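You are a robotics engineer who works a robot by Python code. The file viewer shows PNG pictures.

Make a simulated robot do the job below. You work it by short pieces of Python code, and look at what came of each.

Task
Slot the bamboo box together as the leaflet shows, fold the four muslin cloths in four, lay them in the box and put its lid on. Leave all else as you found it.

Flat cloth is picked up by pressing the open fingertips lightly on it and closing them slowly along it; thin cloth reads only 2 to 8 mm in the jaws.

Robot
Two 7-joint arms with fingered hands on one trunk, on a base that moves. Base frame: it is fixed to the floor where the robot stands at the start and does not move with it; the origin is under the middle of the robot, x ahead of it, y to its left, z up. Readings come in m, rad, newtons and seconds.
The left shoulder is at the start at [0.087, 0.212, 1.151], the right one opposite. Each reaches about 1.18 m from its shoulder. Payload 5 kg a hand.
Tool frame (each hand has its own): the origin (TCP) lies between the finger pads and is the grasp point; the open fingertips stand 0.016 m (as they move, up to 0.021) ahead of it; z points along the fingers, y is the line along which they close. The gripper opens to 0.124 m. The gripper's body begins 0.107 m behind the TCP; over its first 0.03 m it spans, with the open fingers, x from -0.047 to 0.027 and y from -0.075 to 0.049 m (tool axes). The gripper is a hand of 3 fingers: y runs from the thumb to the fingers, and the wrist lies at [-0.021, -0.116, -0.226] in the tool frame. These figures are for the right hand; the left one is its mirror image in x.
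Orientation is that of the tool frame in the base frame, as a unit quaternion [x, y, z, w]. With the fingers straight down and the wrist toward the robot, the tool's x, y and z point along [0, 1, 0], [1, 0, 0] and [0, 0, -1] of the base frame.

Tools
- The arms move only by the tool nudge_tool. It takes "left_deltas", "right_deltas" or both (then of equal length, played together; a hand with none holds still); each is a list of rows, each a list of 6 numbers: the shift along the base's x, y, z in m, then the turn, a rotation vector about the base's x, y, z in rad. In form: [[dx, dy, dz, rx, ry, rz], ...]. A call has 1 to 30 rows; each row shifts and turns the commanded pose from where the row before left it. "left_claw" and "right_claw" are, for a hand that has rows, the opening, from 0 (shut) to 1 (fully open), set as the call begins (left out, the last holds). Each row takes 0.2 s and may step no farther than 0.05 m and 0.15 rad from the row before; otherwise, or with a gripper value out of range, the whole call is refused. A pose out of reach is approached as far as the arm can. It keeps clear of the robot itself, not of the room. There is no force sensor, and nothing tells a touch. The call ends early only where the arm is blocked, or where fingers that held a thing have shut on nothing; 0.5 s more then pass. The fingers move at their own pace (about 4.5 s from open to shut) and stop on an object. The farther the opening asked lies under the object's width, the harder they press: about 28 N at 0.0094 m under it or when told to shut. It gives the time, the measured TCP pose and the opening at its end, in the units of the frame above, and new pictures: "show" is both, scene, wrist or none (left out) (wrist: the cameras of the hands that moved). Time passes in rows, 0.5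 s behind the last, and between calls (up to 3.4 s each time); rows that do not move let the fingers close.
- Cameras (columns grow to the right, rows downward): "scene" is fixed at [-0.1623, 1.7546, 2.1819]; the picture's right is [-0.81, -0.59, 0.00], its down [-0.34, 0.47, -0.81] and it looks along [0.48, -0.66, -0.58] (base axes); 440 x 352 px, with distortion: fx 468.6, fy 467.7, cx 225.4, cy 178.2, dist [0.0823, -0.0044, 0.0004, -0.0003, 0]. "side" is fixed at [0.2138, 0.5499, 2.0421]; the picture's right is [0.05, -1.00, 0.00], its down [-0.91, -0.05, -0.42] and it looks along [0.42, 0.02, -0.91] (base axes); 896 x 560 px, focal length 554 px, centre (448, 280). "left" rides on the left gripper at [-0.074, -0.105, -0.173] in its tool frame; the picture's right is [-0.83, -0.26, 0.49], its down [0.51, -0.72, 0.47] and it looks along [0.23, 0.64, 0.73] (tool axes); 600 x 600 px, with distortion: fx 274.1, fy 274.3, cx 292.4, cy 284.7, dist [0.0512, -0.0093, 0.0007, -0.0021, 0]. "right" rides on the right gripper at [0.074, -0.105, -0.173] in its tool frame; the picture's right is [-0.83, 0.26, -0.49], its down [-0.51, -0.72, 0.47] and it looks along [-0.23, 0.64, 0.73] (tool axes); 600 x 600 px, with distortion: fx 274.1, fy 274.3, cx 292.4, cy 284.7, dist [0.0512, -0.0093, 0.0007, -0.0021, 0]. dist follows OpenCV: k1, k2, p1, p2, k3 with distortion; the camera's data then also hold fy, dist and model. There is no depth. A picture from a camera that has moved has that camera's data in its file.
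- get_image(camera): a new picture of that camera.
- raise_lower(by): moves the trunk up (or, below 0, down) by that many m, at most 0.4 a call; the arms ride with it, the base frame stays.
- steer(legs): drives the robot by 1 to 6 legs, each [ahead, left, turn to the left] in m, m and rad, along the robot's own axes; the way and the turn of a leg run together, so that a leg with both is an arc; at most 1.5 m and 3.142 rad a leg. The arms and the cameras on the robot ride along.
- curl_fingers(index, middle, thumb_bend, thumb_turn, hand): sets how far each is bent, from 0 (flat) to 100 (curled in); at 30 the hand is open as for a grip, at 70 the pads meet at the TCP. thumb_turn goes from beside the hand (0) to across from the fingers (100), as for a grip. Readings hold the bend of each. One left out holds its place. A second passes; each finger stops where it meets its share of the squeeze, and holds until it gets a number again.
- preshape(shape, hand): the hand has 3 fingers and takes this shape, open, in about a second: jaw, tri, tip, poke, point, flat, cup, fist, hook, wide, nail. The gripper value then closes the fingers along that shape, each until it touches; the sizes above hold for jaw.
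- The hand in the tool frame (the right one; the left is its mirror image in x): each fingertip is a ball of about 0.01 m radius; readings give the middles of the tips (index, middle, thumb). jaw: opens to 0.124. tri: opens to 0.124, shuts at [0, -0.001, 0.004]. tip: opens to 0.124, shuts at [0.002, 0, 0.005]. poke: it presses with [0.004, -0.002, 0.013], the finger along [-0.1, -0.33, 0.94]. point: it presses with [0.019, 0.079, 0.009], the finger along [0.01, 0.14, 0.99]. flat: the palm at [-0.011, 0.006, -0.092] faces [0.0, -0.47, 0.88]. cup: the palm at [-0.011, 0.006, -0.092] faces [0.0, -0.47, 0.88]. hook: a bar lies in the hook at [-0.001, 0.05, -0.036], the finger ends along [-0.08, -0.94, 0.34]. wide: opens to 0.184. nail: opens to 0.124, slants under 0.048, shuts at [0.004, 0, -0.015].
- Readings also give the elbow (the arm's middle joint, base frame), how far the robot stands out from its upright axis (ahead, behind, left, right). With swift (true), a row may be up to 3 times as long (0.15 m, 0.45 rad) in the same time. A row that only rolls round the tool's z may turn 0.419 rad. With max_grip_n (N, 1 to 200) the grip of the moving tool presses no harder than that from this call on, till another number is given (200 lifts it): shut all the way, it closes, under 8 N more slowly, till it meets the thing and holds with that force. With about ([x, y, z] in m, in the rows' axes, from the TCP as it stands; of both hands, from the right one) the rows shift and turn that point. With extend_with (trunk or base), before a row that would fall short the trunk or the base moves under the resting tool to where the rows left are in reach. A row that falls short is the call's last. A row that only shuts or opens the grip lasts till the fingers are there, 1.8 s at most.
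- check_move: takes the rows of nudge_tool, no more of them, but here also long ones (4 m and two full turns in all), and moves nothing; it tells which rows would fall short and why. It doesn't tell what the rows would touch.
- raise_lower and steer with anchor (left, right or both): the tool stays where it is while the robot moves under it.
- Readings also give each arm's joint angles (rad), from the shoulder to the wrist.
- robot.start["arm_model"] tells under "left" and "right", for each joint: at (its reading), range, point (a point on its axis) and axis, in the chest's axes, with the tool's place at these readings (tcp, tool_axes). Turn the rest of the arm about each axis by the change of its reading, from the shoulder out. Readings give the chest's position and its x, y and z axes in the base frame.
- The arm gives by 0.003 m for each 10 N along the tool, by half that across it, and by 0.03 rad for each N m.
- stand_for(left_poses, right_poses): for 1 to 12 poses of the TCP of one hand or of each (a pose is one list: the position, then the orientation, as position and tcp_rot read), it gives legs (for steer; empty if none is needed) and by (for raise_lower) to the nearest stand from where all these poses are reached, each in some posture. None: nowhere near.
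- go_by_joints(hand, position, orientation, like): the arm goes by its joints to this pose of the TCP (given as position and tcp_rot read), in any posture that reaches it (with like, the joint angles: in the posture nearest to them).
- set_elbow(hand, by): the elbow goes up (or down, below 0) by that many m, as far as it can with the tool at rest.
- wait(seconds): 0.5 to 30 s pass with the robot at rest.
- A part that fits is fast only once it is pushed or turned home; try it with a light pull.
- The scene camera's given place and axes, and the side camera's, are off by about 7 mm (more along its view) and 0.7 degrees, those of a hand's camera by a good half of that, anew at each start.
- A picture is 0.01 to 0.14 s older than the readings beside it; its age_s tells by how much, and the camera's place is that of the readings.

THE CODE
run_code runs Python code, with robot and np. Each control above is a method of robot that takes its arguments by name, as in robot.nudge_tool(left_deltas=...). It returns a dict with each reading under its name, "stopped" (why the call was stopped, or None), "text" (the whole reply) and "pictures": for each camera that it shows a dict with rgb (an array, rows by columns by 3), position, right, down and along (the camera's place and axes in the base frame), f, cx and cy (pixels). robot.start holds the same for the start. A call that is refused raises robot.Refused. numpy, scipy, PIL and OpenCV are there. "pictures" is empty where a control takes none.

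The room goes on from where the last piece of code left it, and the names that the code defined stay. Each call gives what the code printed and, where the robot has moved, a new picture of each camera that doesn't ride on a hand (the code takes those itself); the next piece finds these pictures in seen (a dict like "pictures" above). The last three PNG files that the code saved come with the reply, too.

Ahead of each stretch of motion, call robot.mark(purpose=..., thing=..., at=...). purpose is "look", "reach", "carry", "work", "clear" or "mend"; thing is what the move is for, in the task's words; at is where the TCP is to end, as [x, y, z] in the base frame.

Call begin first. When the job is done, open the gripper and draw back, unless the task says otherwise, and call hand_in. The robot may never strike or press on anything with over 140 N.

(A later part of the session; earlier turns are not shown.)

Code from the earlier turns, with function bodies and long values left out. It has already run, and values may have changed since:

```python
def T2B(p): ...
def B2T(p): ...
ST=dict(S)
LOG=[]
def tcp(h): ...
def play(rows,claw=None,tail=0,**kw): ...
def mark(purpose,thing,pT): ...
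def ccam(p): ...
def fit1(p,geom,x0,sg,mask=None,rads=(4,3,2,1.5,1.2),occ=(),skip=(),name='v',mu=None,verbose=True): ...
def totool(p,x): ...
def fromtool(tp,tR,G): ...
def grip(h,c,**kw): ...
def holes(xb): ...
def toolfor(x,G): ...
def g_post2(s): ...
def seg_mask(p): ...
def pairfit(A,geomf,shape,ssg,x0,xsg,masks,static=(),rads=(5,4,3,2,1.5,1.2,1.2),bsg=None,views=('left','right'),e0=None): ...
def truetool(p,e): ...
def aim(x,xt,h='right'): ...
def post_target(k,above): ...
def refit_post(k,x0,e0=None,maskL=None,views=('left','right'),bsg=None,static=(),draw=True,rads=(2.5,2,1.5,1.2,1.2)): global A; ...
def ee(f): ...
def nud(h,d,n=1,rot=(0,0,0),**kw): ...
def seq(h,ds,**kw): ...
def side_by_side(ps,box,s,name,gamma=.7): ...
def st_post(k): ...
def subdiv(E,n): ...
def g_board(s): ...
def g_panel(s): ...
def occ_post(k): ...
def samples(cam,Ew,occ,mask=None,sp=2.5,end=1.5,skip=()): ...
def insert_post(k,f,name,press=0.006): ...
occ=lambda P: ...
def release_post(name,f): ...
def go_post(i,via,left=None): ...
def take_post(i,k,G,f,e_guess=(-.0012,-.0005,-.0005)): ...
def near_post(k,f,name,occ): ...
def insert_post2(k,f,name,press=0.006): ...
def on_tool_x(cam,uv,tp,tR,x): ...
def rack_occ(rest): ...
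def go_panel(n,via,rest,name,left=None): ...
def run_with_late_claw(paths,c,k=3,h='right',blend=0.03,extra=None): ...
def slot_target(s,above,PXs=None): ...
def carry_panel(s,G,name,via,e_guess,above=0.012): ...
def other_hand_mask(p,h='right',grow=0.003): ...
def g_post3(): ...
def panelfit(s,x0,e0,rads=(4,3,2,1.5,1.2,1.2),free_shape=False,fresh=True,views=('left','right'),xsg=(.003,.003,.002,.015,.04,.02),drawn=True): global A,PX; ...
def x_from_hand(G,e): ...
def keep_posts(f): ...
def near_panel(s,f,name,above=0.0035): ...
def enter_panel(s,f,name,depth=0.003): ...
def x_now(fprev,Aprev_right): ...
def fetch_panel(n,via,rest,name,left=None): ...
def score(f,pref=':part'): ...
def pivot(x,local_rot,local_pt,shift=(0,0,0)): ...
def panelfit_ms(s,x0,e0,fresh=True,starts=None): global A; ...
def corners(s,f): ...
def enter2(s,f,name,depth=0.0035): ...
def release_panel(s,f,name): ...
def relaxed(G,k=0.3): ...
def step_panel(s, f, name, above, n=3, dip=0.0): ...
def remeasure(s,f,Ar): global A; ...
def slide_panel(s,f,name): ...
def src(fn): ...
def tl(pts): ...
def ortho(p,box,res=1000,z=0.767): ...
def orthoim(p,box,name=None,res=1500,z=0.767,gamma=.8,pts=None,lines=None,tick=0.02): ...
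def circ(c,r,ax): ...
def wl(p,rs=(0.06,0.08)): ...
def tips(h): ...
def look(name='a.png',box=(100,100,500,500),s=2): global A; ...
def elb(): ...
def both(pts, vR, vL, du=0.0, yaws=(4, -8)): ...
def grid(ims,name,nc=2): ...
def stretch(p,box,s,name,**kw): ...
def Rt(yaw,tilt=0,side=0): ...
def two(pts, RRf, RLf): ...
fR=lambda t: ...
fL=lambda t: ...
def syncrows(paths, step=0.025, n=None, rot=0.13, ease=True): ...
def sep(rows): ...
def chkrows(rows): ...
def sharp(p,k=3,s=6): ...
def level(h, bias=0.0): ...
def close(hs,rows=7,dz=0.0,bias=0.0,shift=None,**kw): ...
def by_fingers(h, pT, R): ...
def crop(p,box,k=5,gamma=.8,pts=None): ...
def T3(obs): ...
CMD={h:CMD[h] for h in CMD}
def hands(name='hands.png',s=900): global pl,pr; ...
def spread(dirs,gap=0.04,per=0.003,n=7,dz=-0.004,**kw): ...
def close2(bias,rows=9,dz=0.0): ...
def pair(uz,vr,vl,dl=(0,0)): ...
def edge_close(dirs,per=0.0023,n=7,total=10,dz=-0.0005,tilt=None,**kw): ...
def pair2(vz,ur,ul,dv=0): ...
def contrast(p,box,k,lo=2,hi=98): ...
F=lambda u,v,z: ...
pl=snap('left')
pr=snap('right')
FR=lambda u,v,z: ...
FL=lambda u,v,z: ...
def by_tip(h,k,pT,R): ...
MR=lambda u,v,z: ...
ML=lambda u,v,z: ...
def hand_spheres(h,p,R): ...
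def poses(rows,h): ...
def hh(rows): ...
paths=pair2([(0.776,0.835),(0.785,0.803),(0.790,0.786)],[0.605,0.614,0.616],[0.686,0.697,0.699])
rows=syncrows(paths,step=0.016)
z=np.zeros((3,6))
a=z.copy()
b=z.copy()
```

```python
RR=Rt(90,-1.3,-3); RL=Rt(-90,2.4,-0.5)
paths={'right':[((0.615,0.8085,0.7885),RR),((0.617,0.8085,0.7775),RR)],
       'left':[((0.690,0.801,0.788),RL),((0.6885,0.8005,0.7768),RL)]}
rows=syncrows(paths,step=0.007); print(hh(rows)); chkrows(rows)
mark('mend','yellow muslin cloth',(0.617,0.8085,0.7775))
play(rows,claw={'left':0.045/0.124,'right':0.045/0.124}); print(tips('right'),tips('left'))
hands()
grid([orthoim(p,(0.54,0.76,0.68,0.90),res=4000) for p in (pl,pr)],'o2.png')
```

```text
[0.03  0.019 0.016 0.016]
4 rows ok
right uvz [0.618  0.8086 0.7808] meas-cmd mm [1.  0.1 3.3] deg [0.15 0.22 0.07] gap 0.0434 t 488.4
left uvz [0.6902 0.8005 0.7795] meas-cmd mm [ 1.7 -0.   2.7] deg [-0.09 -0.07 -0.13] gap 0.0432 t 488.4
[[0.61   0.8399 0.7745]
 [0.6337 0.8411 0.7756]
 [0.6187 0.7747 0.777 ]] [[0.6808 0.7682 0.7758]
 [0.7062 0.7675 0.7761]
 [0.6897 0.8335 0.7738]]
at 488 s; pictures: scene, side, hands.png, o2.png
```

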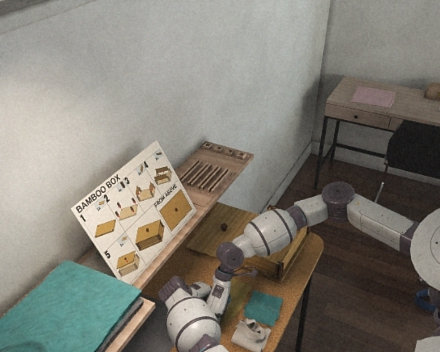

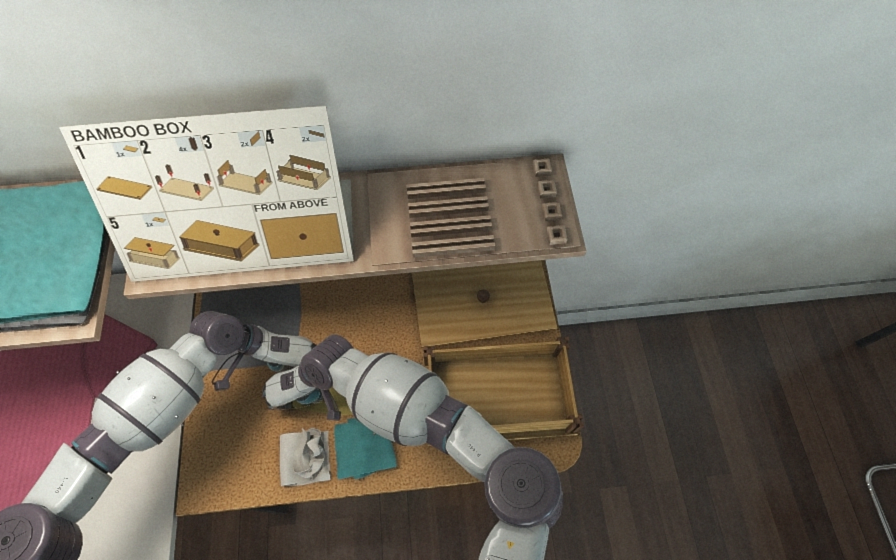

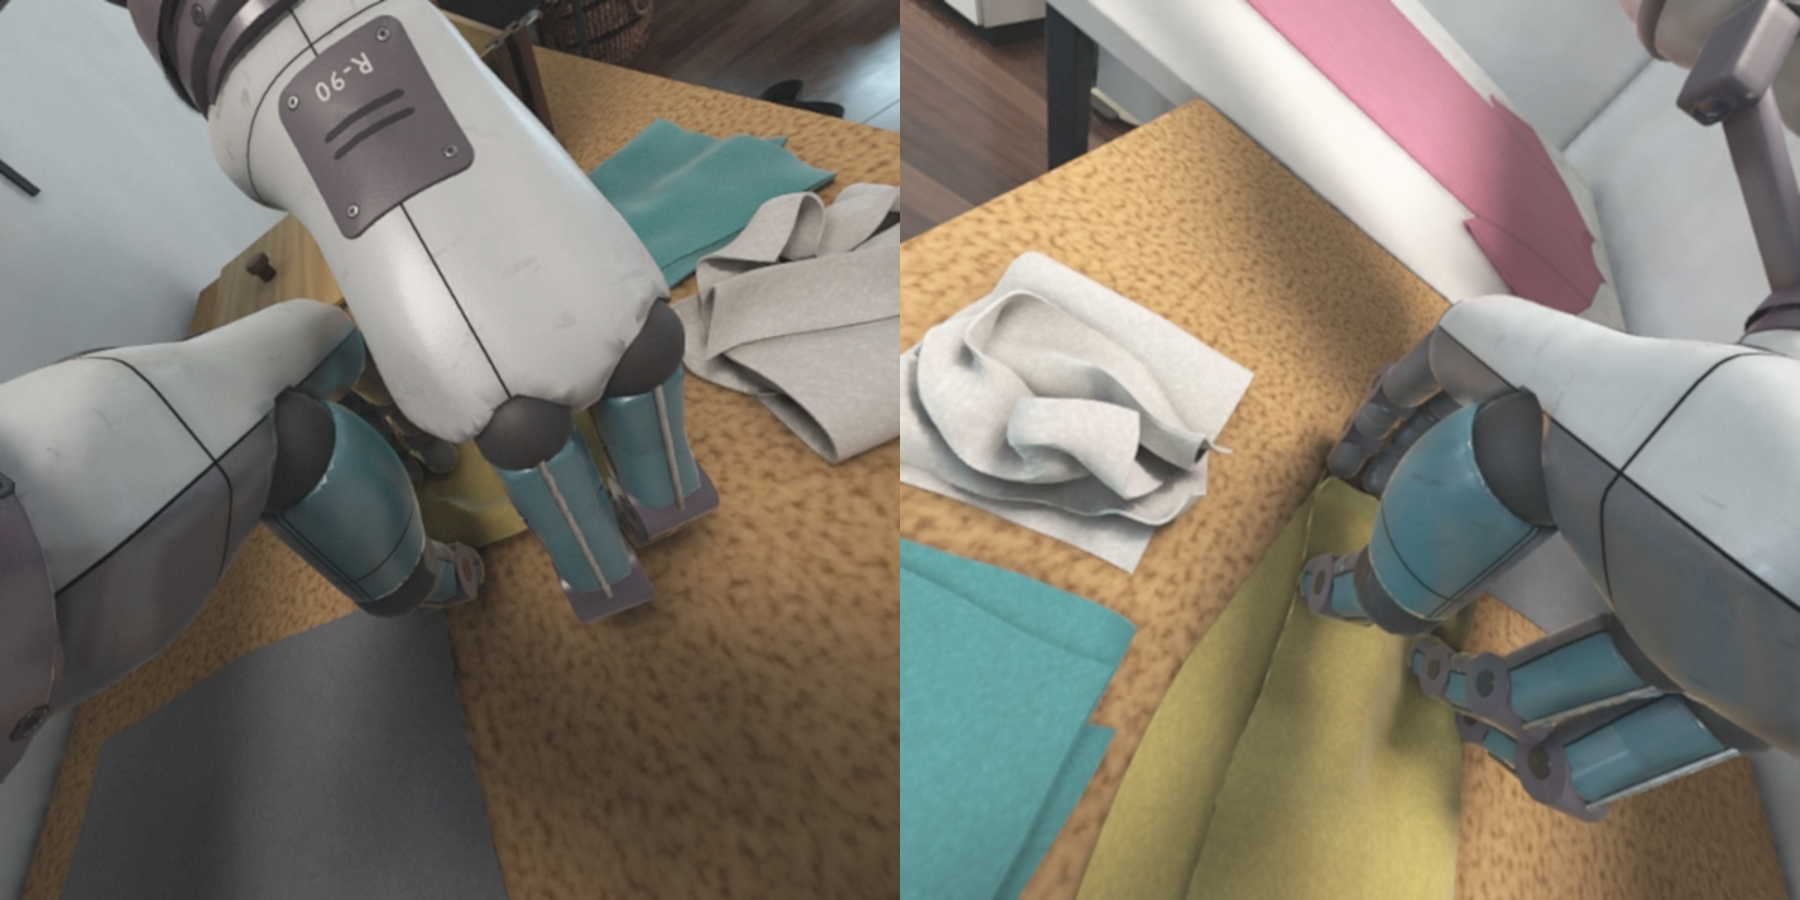

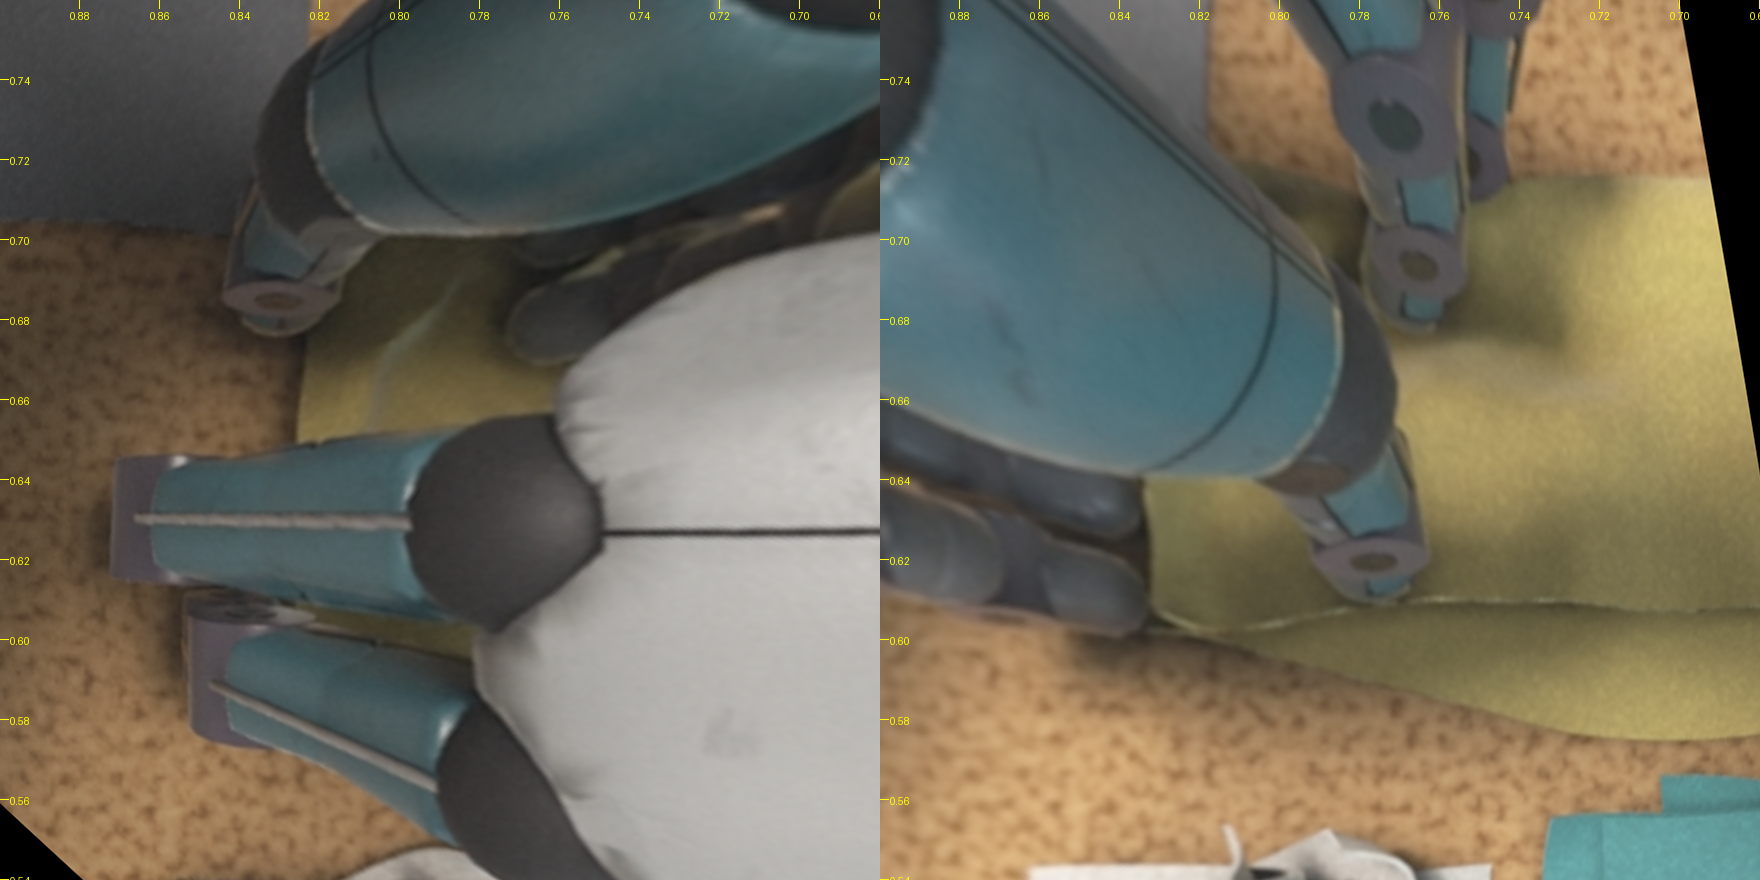

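```python
mark('work','yellow muslin cloth',(0.614,0.785,0.82))
edge_close({'right':(0,-1),'left':(-0.12,-1)},per=0.0023,n=8,total=11,tilt={'right':0.9,'left':-0.5},max_grip_n=25)
RR=Rt(90,0,-3); RL=Rt(-90,0,-1)
paths={'right':[((0.614,0.789,0.795),RR),((0.607,0.787,0.825),RR)],'left':[((0.686,0.782,0.795),RL),((0.682,0.782,0.825),RL)]}
rows=syncrows(paths,step=0.014); play(rows)
hands()
grid([crop(pl,(240,220,460,440),k=4),crop(pr,(160,280,380,500),k=4)],'c.png')
```

```text
right uvz [0.6188 0.7906 0.7812] meas-cmd mm [1.8 0.5 4.2] deg [ 0.03 -0.19 -0.07] gap 0.0 t 490.9
left uvz [0.6877 0.7815 0.7797] meas-cmd mm [ 1.4 -0.7  3.4] deg [-0.01  0.11 -0.13] gap 0.0 t 490.9
right [[0.6156, 0.7965, 0.7756], [0.6343, 0.7971, 0.7753], [0.6208, 0.7803, 0.7775]] [70.0, 70.0, 70.0, 100.0]
left [[0.6774, 0.7775, 0.7756], [0.7036, 0.7768, 0.776], [0.6863, 0.7951, 0.7746]] [70.0, 71.0, 70.0, 100.0]
right uvz [0.6093 0.7871 0.8261] meas-cmd mm [2.3 0.1 1.1] deg [-0.13  0.02  0.21] gap 0.0 t 492.4
left uvz [0.6834 0.7816 0.8259] meas-cmd mm [ 1.4 -0.4  0.9] deg [-0.14  0.05  0.32] gap 0.0 t 492.4
at 492 s; pictures: scene, side, hands.png, c.png
```

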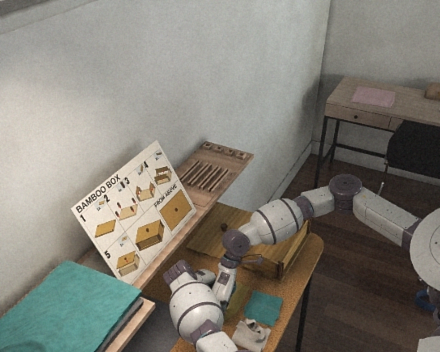

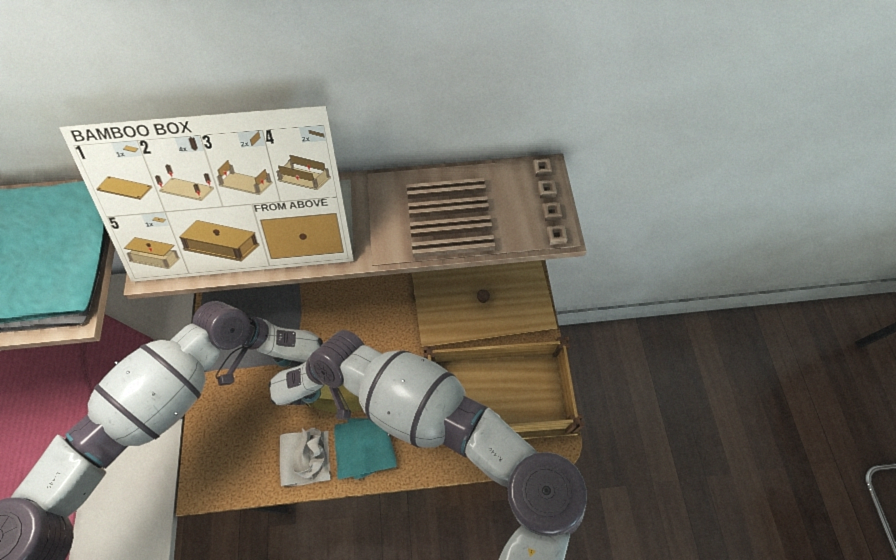

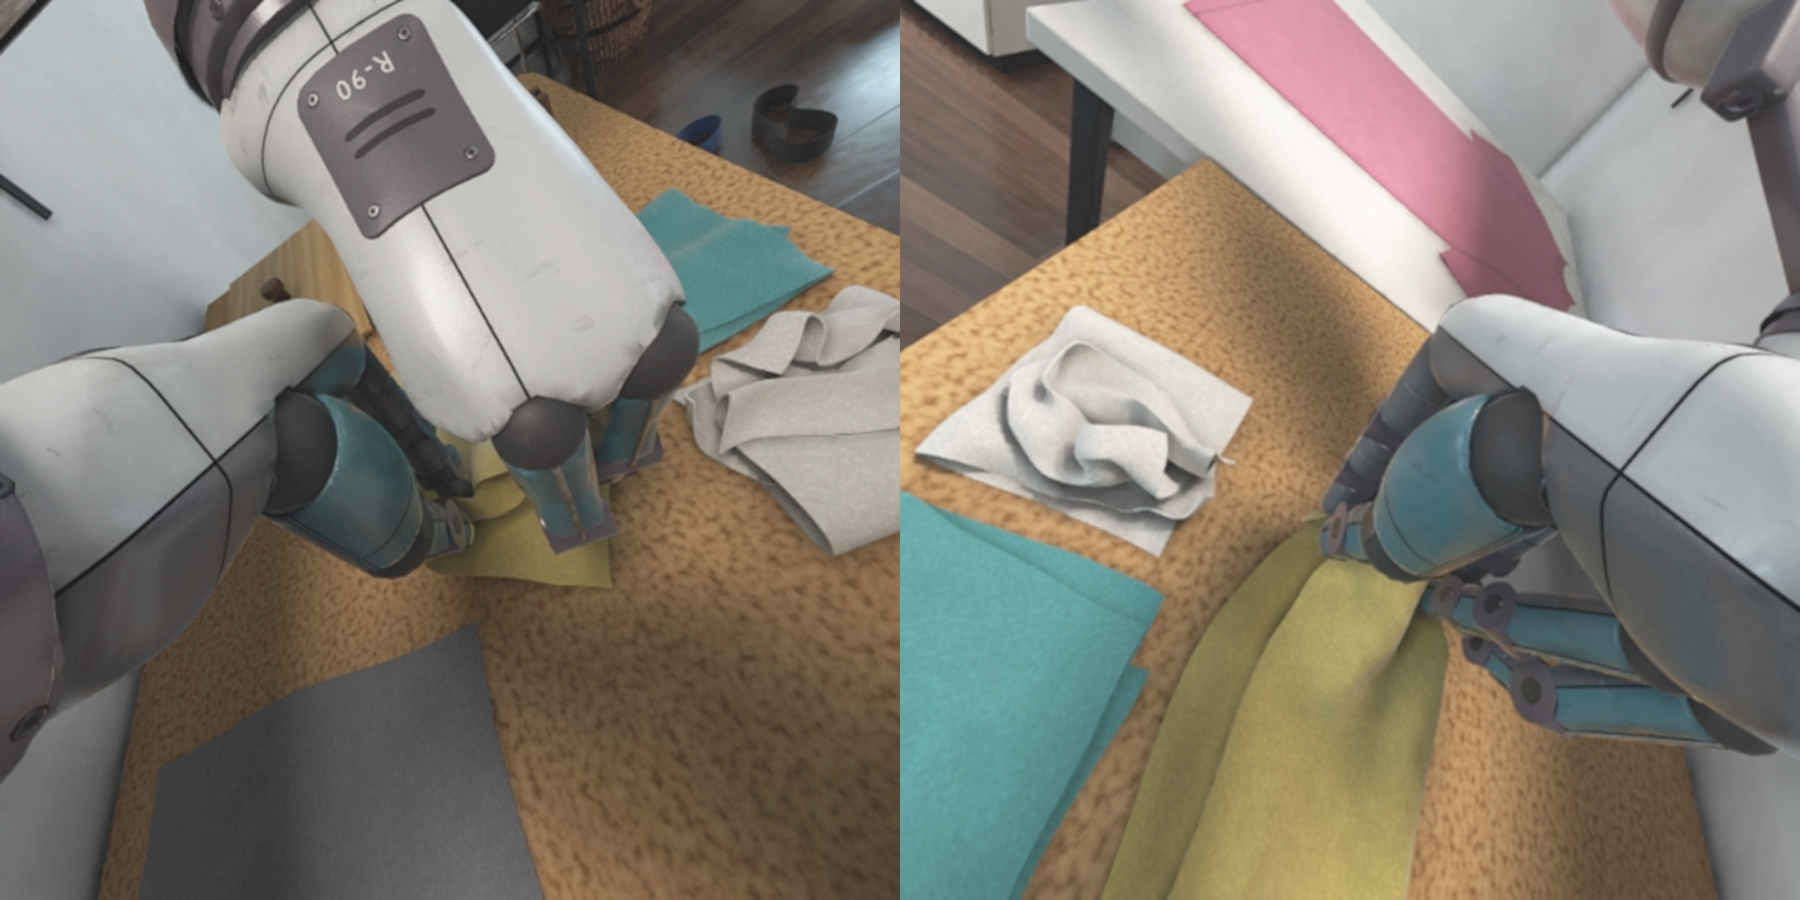

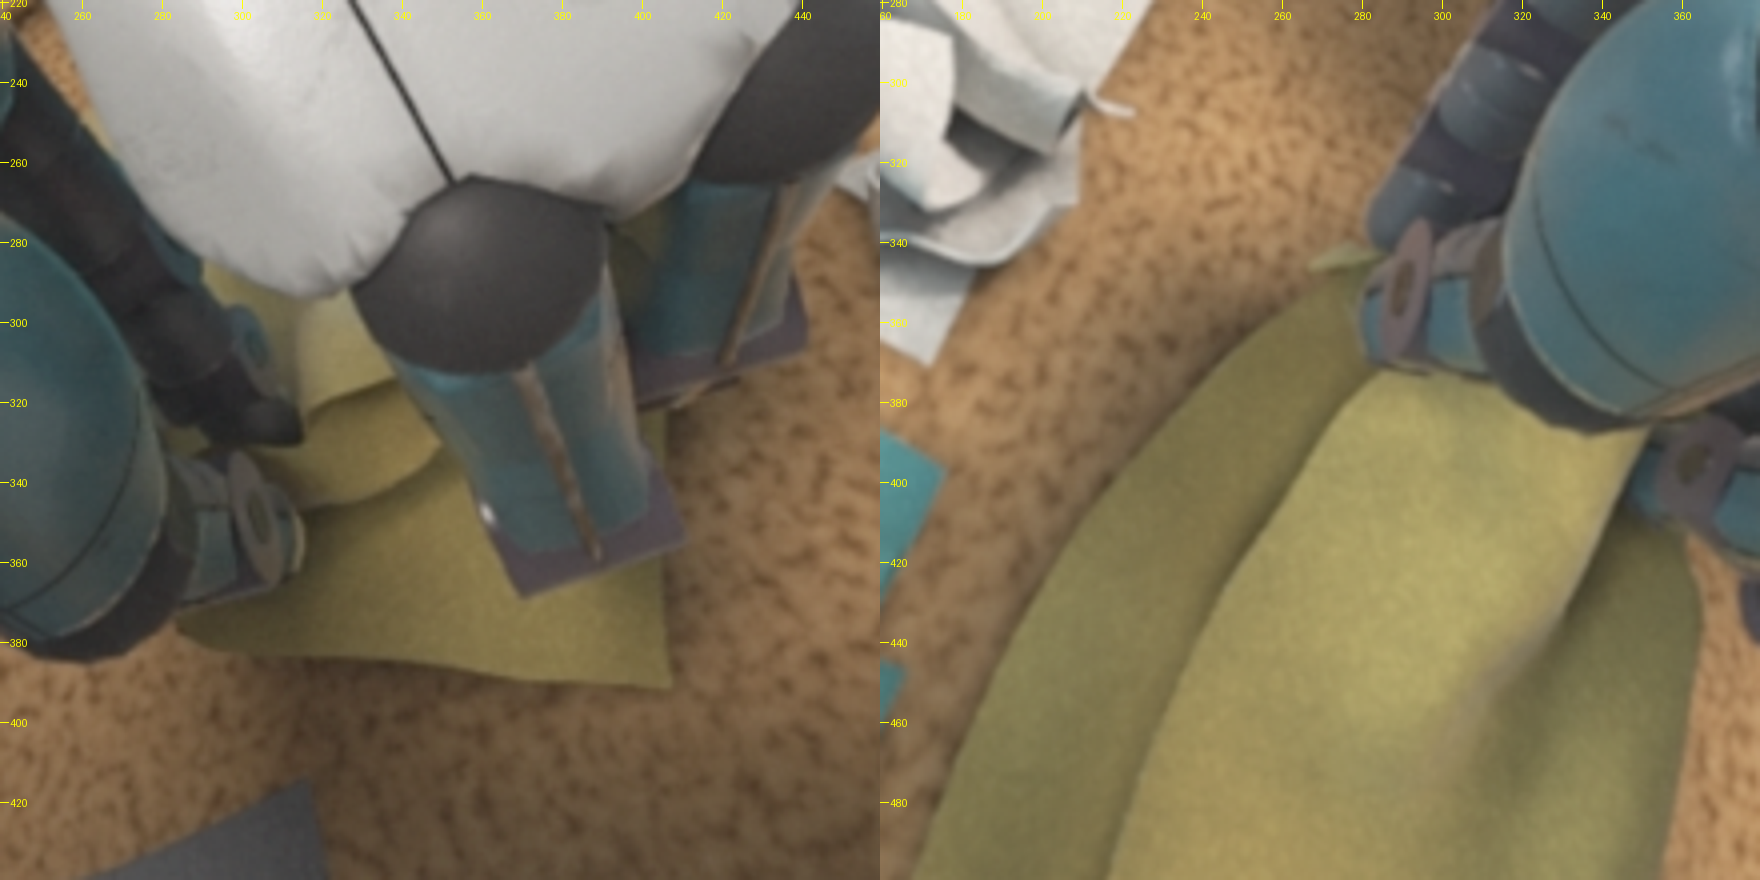

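```python
def lg(t,c): return [p for p in LOG if p.get('cam')==c and abs(p['t']-t)<0.06][-1]
ims=[]
for t in (301.7,305.5,426.9,431.2):
    for c,b in (('left',(230,230,450,450)),('right',(190,250,410,470))):
        p=lg(t,c); ims.append(crop(p,b,k=2).resize((480,480)))
        T=np.array([B2T(p['tp']+p['tR']@q) for q in p['tips']]); print(t,c,T.round(4).tolist())
grid(ims,'c.png',nc=4)
grid([orthoim(p,(0.54,0.76,0.68,0.90),res=4000) for p in (pl,pr)],'o2.png')
```

```text
301.7 left [[0.5321, 0.5628, 0.7737], [0.5565, 0.564, 0.773], [0.5406, 0.6286, 0.7756]]
301.7 right [[0.4491, 0.6219, 0.7754], [0.473, 0.6217, 0.7762], [0.457, 0.5568, 0.7758]]
305.5 left [[0.5271, 0.6211, 0.8266], [0.5554, 0.6263, 0.8285], [0.5398, 0.6394, 0.8293]]
305.5 right [[0.4471, 0.6311, 0.828], [0.4725, 0.6318, 0.8296], [0.4589, 0.6158, 0.8277]]
426.9 left [[0.5054, 0.9099, 0.7758], [0.5292, 0.9104, 0.7761], [0.5153, 0.9745, 0.7741]]
426.9 right [[0.4303, 0.974, 0.7753], [0.4536, 0.9757, 0.7755], [0.4375, 0.9103, 0.7775]]
431.2 left [[0.5068, 0.9173, 0.8467], [0.5336, 0.9234, 0.848], [0.5179, 0.9358, 0.8475]]
431.2 right [[0.434, 0.9295, 0.8458], [0.4578, 0.9278, 0.8467], [0.4408, 0.9183, 0.8483]]
at 492 s; pictures: c.png, o2.png
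```

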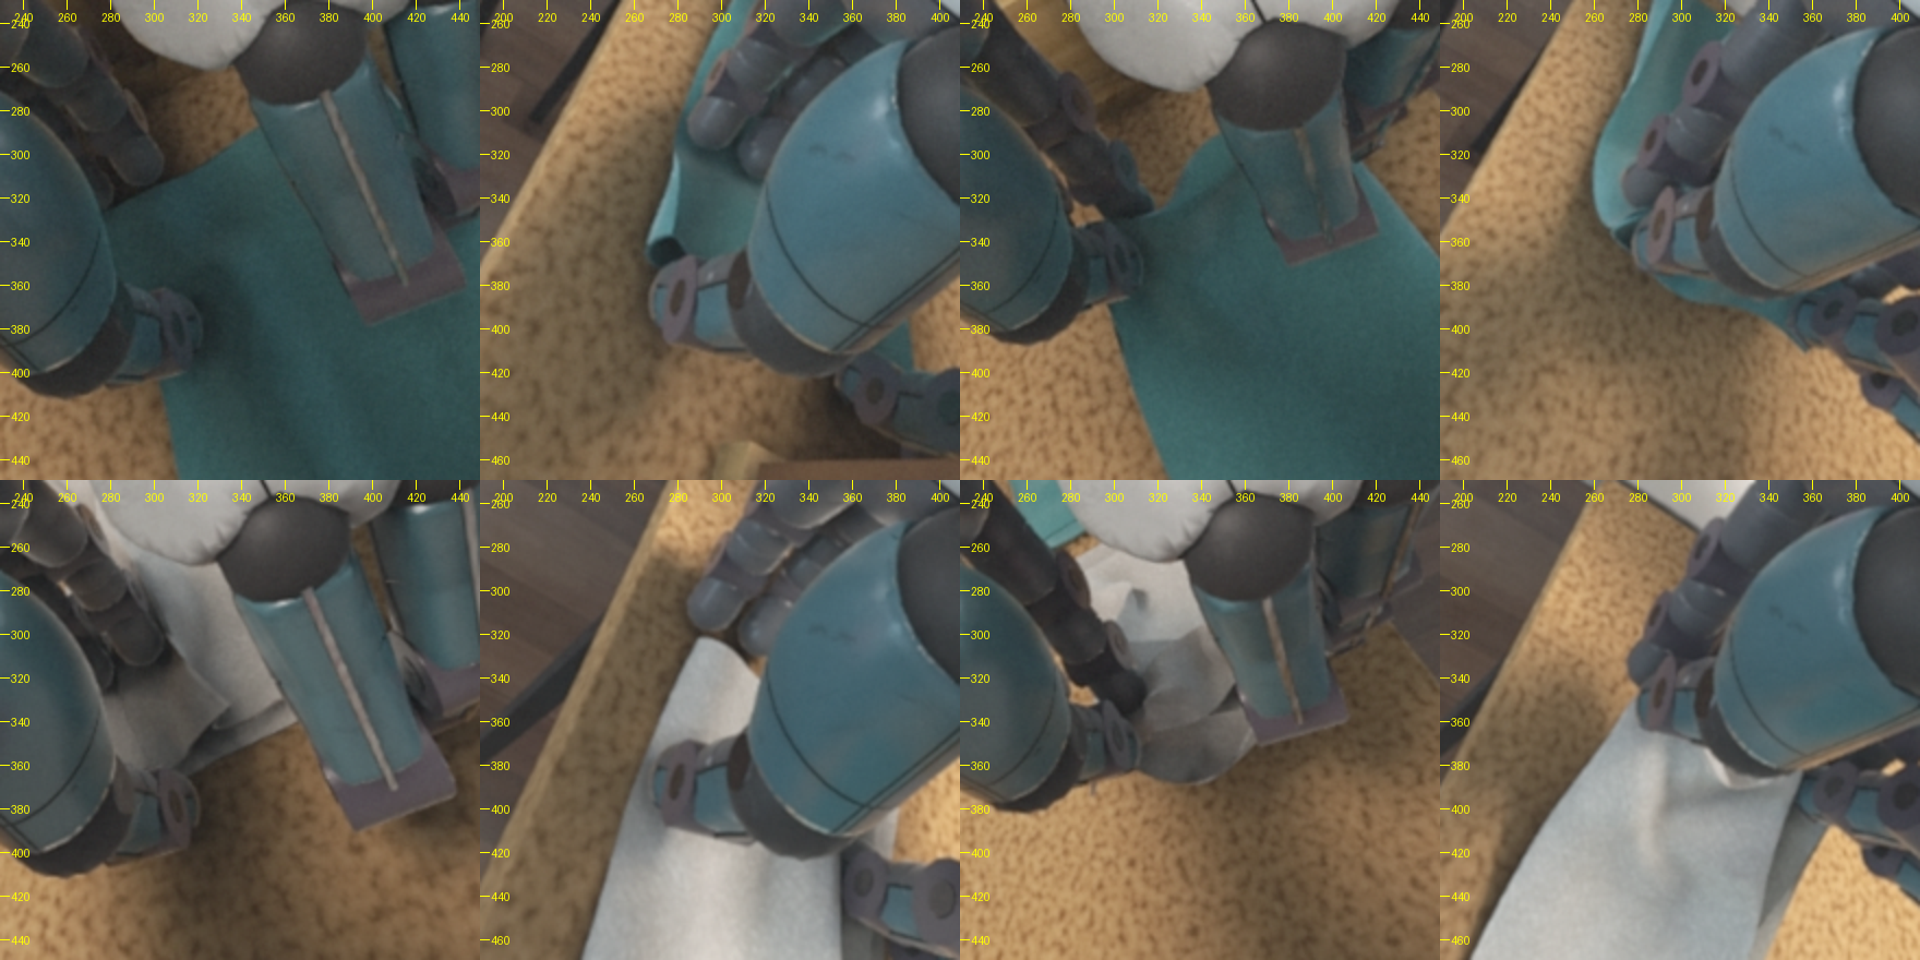

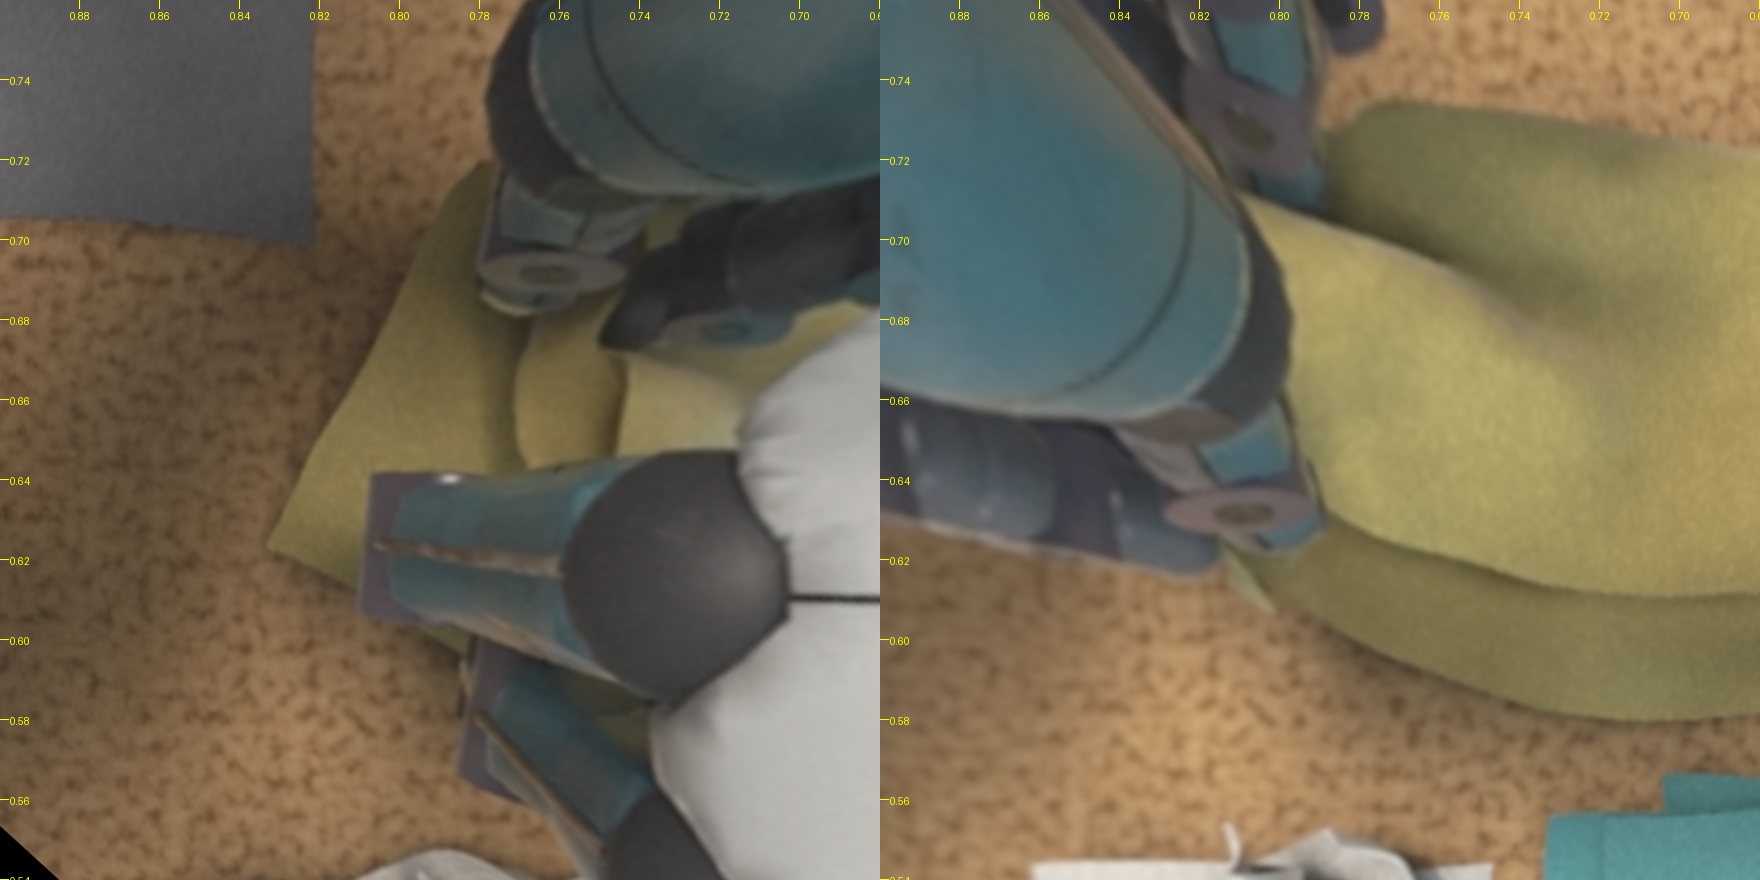

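```python
RR=Rt(90,0,-3); RL=Rt(-90,0,1)
paths={'right':[((0.611,0.777,0.802),RR),((0.612,0.768,0.7865),RR)],'left':[((0.690,0.780,0.802),RL),((0.694,0.777,0.7855),RL)]}
rows=syncrows(paths,step=0.013); print(hh(rows))
mark('mend','yellow muslin cloth',(0.612,0.768,0.7865))
play(rows)
spread({'right':(0,1)},gap=0.045,per=0.0018,n=8,dz=0.002)
hands()
grid([orthoim(p,(0.54,0.76,0.68,0.90),res=4000) for p in (pl,pr)],'o2.png')
```

```text
[0.019 0.019 0.02  0.022 0.023]
right uvz [0.6149 0.769  0.7881] meas-cmd mm [2.9 1.  1.6] deg [-0.03 -0.1   0.21] gap 0.0 t 493.9
left uvz [0.6935 0.7767 0.7865] meas-cmd mm [-0.5 -0.3  1. ] deg [0.06 0.42 0.44] gap 0.0 t 493.9
right uvz [0.6139 0.7825 0.7894] meas-cmd mm [1.9 0.1 0.9] deg [-0.12  0.13 -0.02] gap 0.0439 t 495.9
right [[0.6054, 0.8145, 0.7837], [0.6303, 0.814, 0.7853], [0.6139, 0.7495, 0.7849]]
at 496 s; pictures: scene, side, hands.png, o2.png
```

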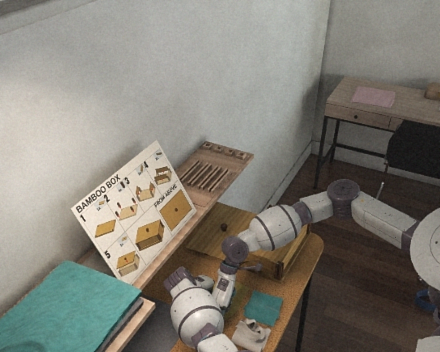

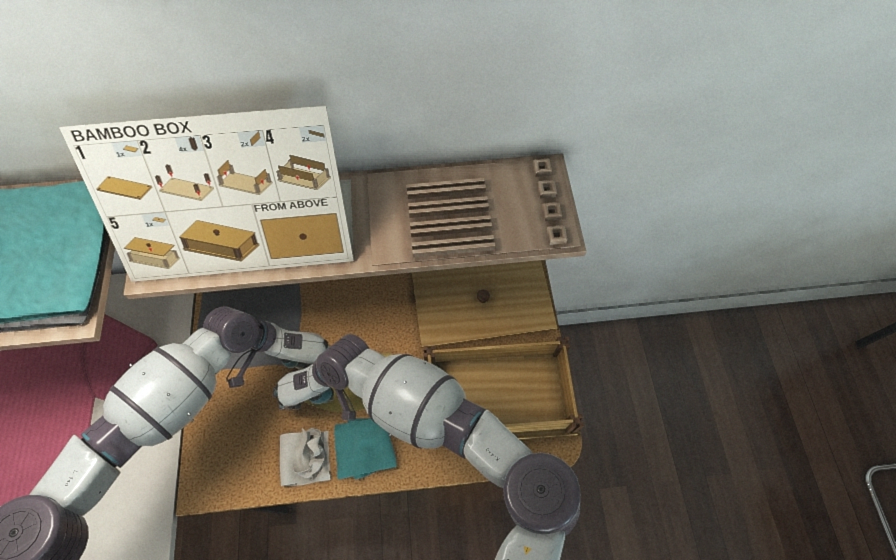

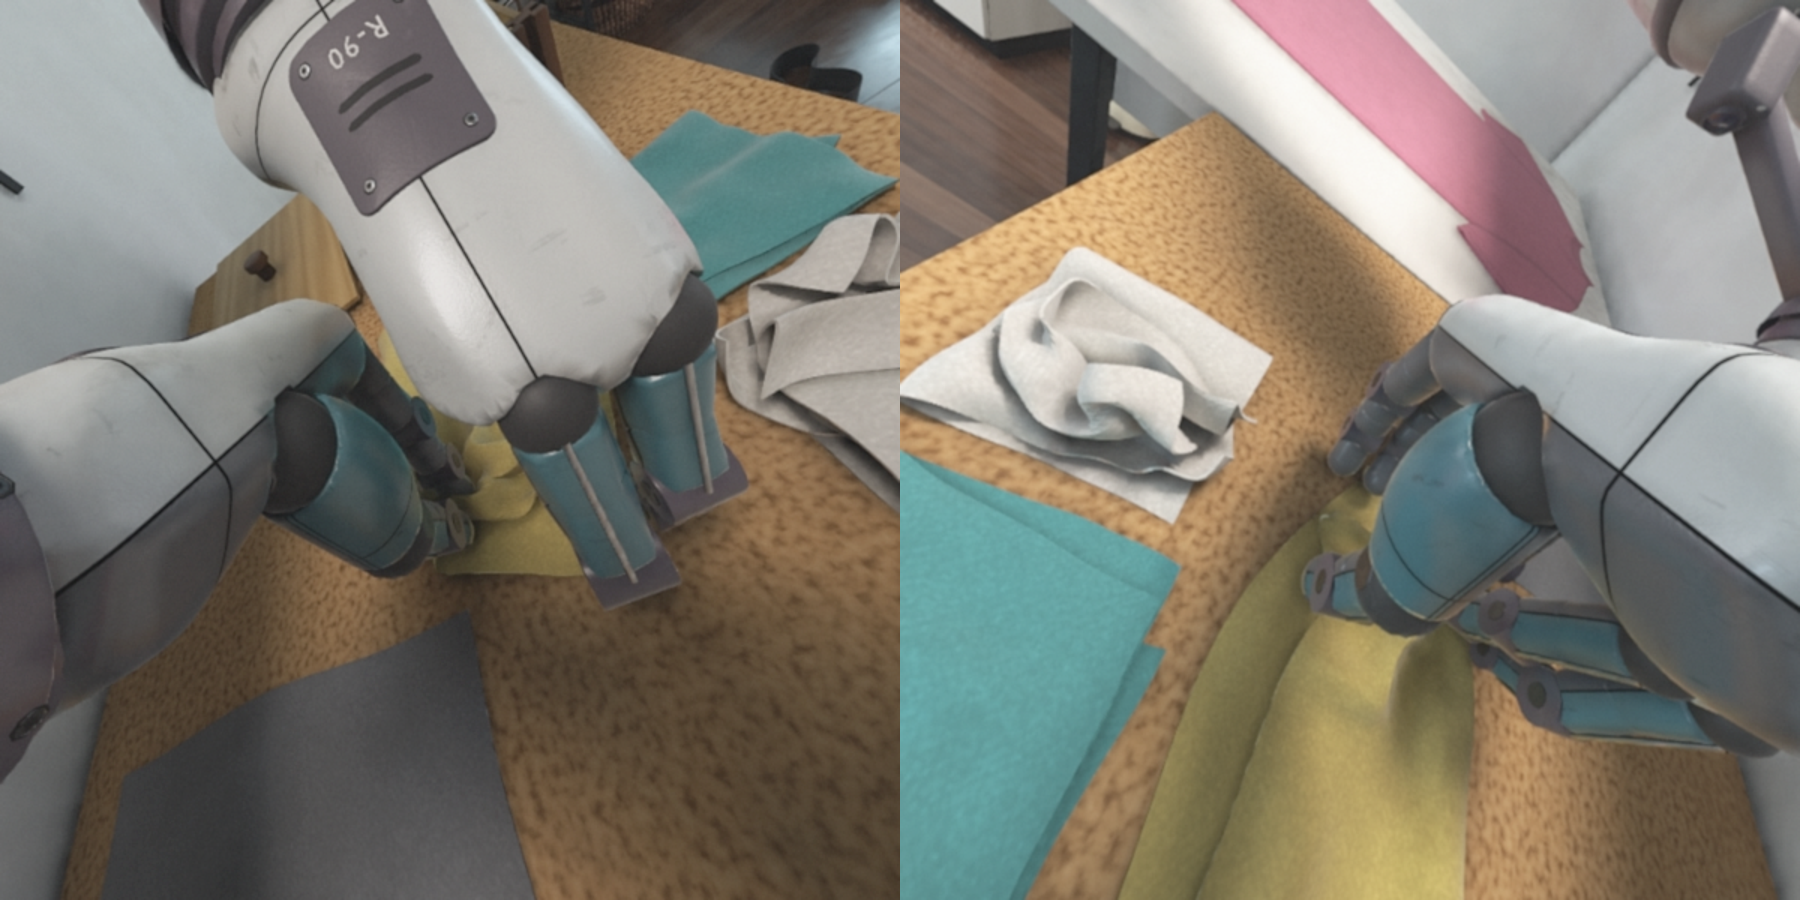

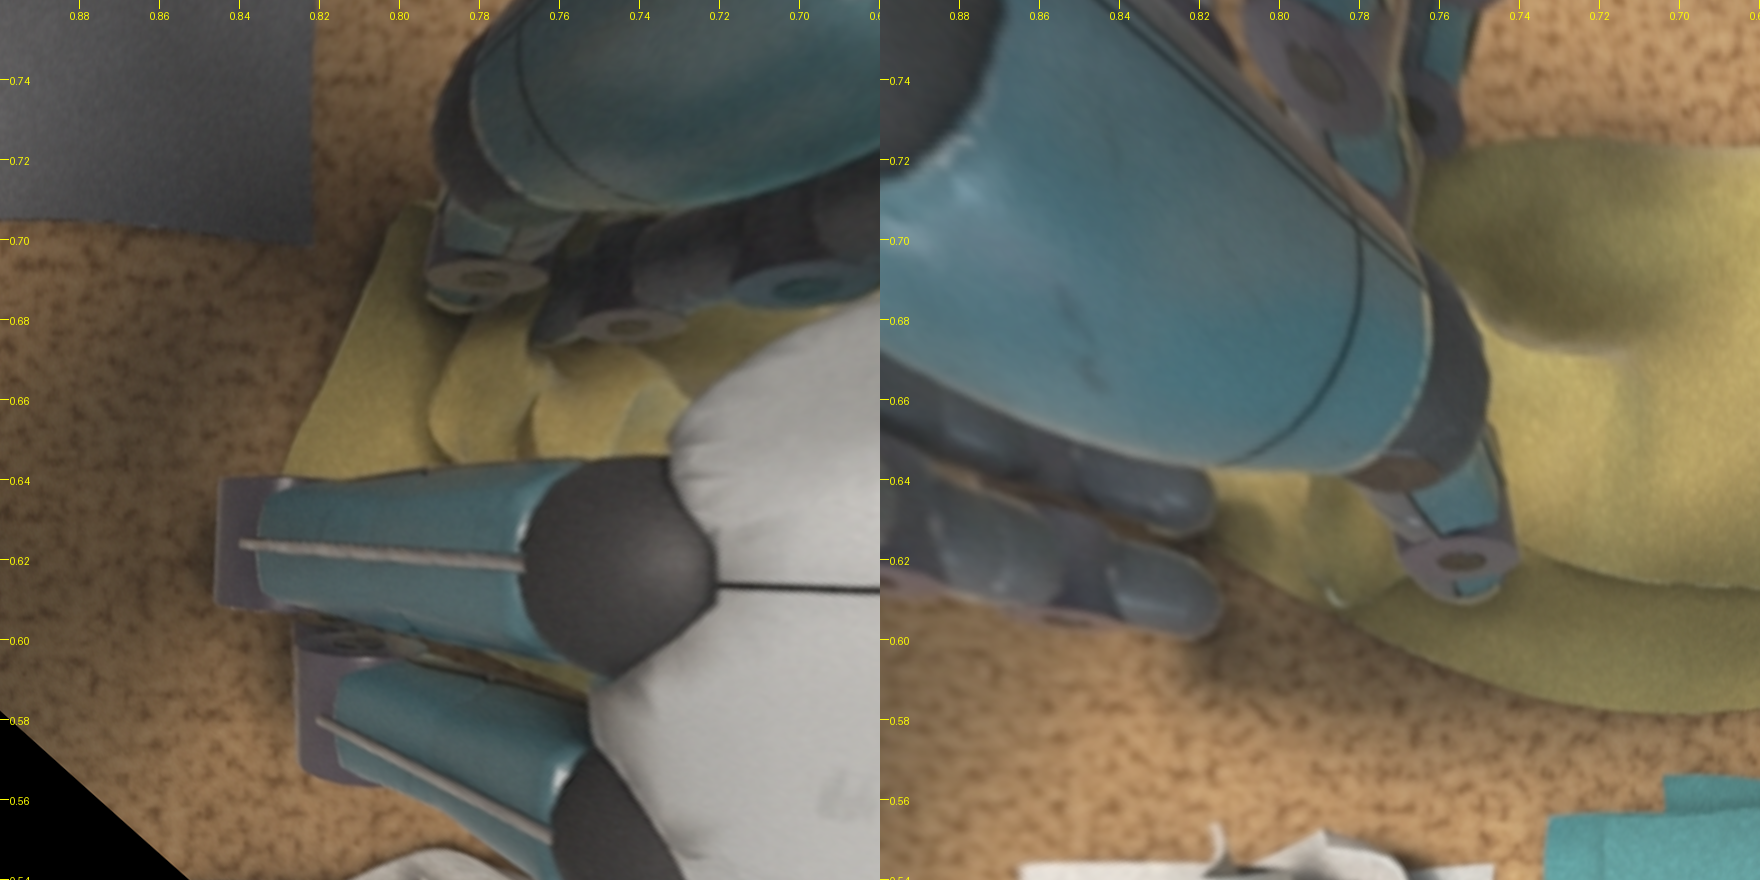

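```python
RR=Rt(88,-0.3,-4.5); RL=Rt(-90,0,-3)
paths={'right':[((0.622,0.780,0.797),RR),((0.636,0.779,0.794),RR),((0.6365,0.779,0.7778),RR)],'left':[((0.698,0.777,0.786),RL),((0.701,0.777,0.786),RL),((0.701,0.777,0.7855),RL)]}
rows=syncrows(paths,step=0.010); print(hh(rows)); chkrows(rows)
mark('mend','yellow muslin cloth',(0.6365,0.779,0.7778))
play(rows); print(tips('right'),tips('left'))
hands()
grid([orthoim(p,(0.54,0.76,0.68,0.90),res=4000) for p in (pl,pr)],'o2.png')
```

```text
[0.025 0.029 0.025 0.019 0.018 0.015 0.014]
7 rows ok
right uvz [0.6372 0.7795 0.7806] meas-cmd mm [0.7 0.5 2.8] deg [0.14 0.14 0.14] gap 0.0443 t 497.8
left uvz [0.702  0.7774 0.7874] meas-cmd mm [1.  0.4 1.9] deg [-0.33 -0.1   0.34] gap 0.0 t 497.8
[[0.6299 0.8118 0.7747]
 [0.6548 0.8105 0.7769]
 [0.6377 0.7461 0.7766]] [[0.6909 0.772  0.7818]
 [0.7188 0.7746 0.7819]
 [0.6998 0.7906 0.7835]]
at 498 s; pictures: scene, side, hands.png, o2.png
```

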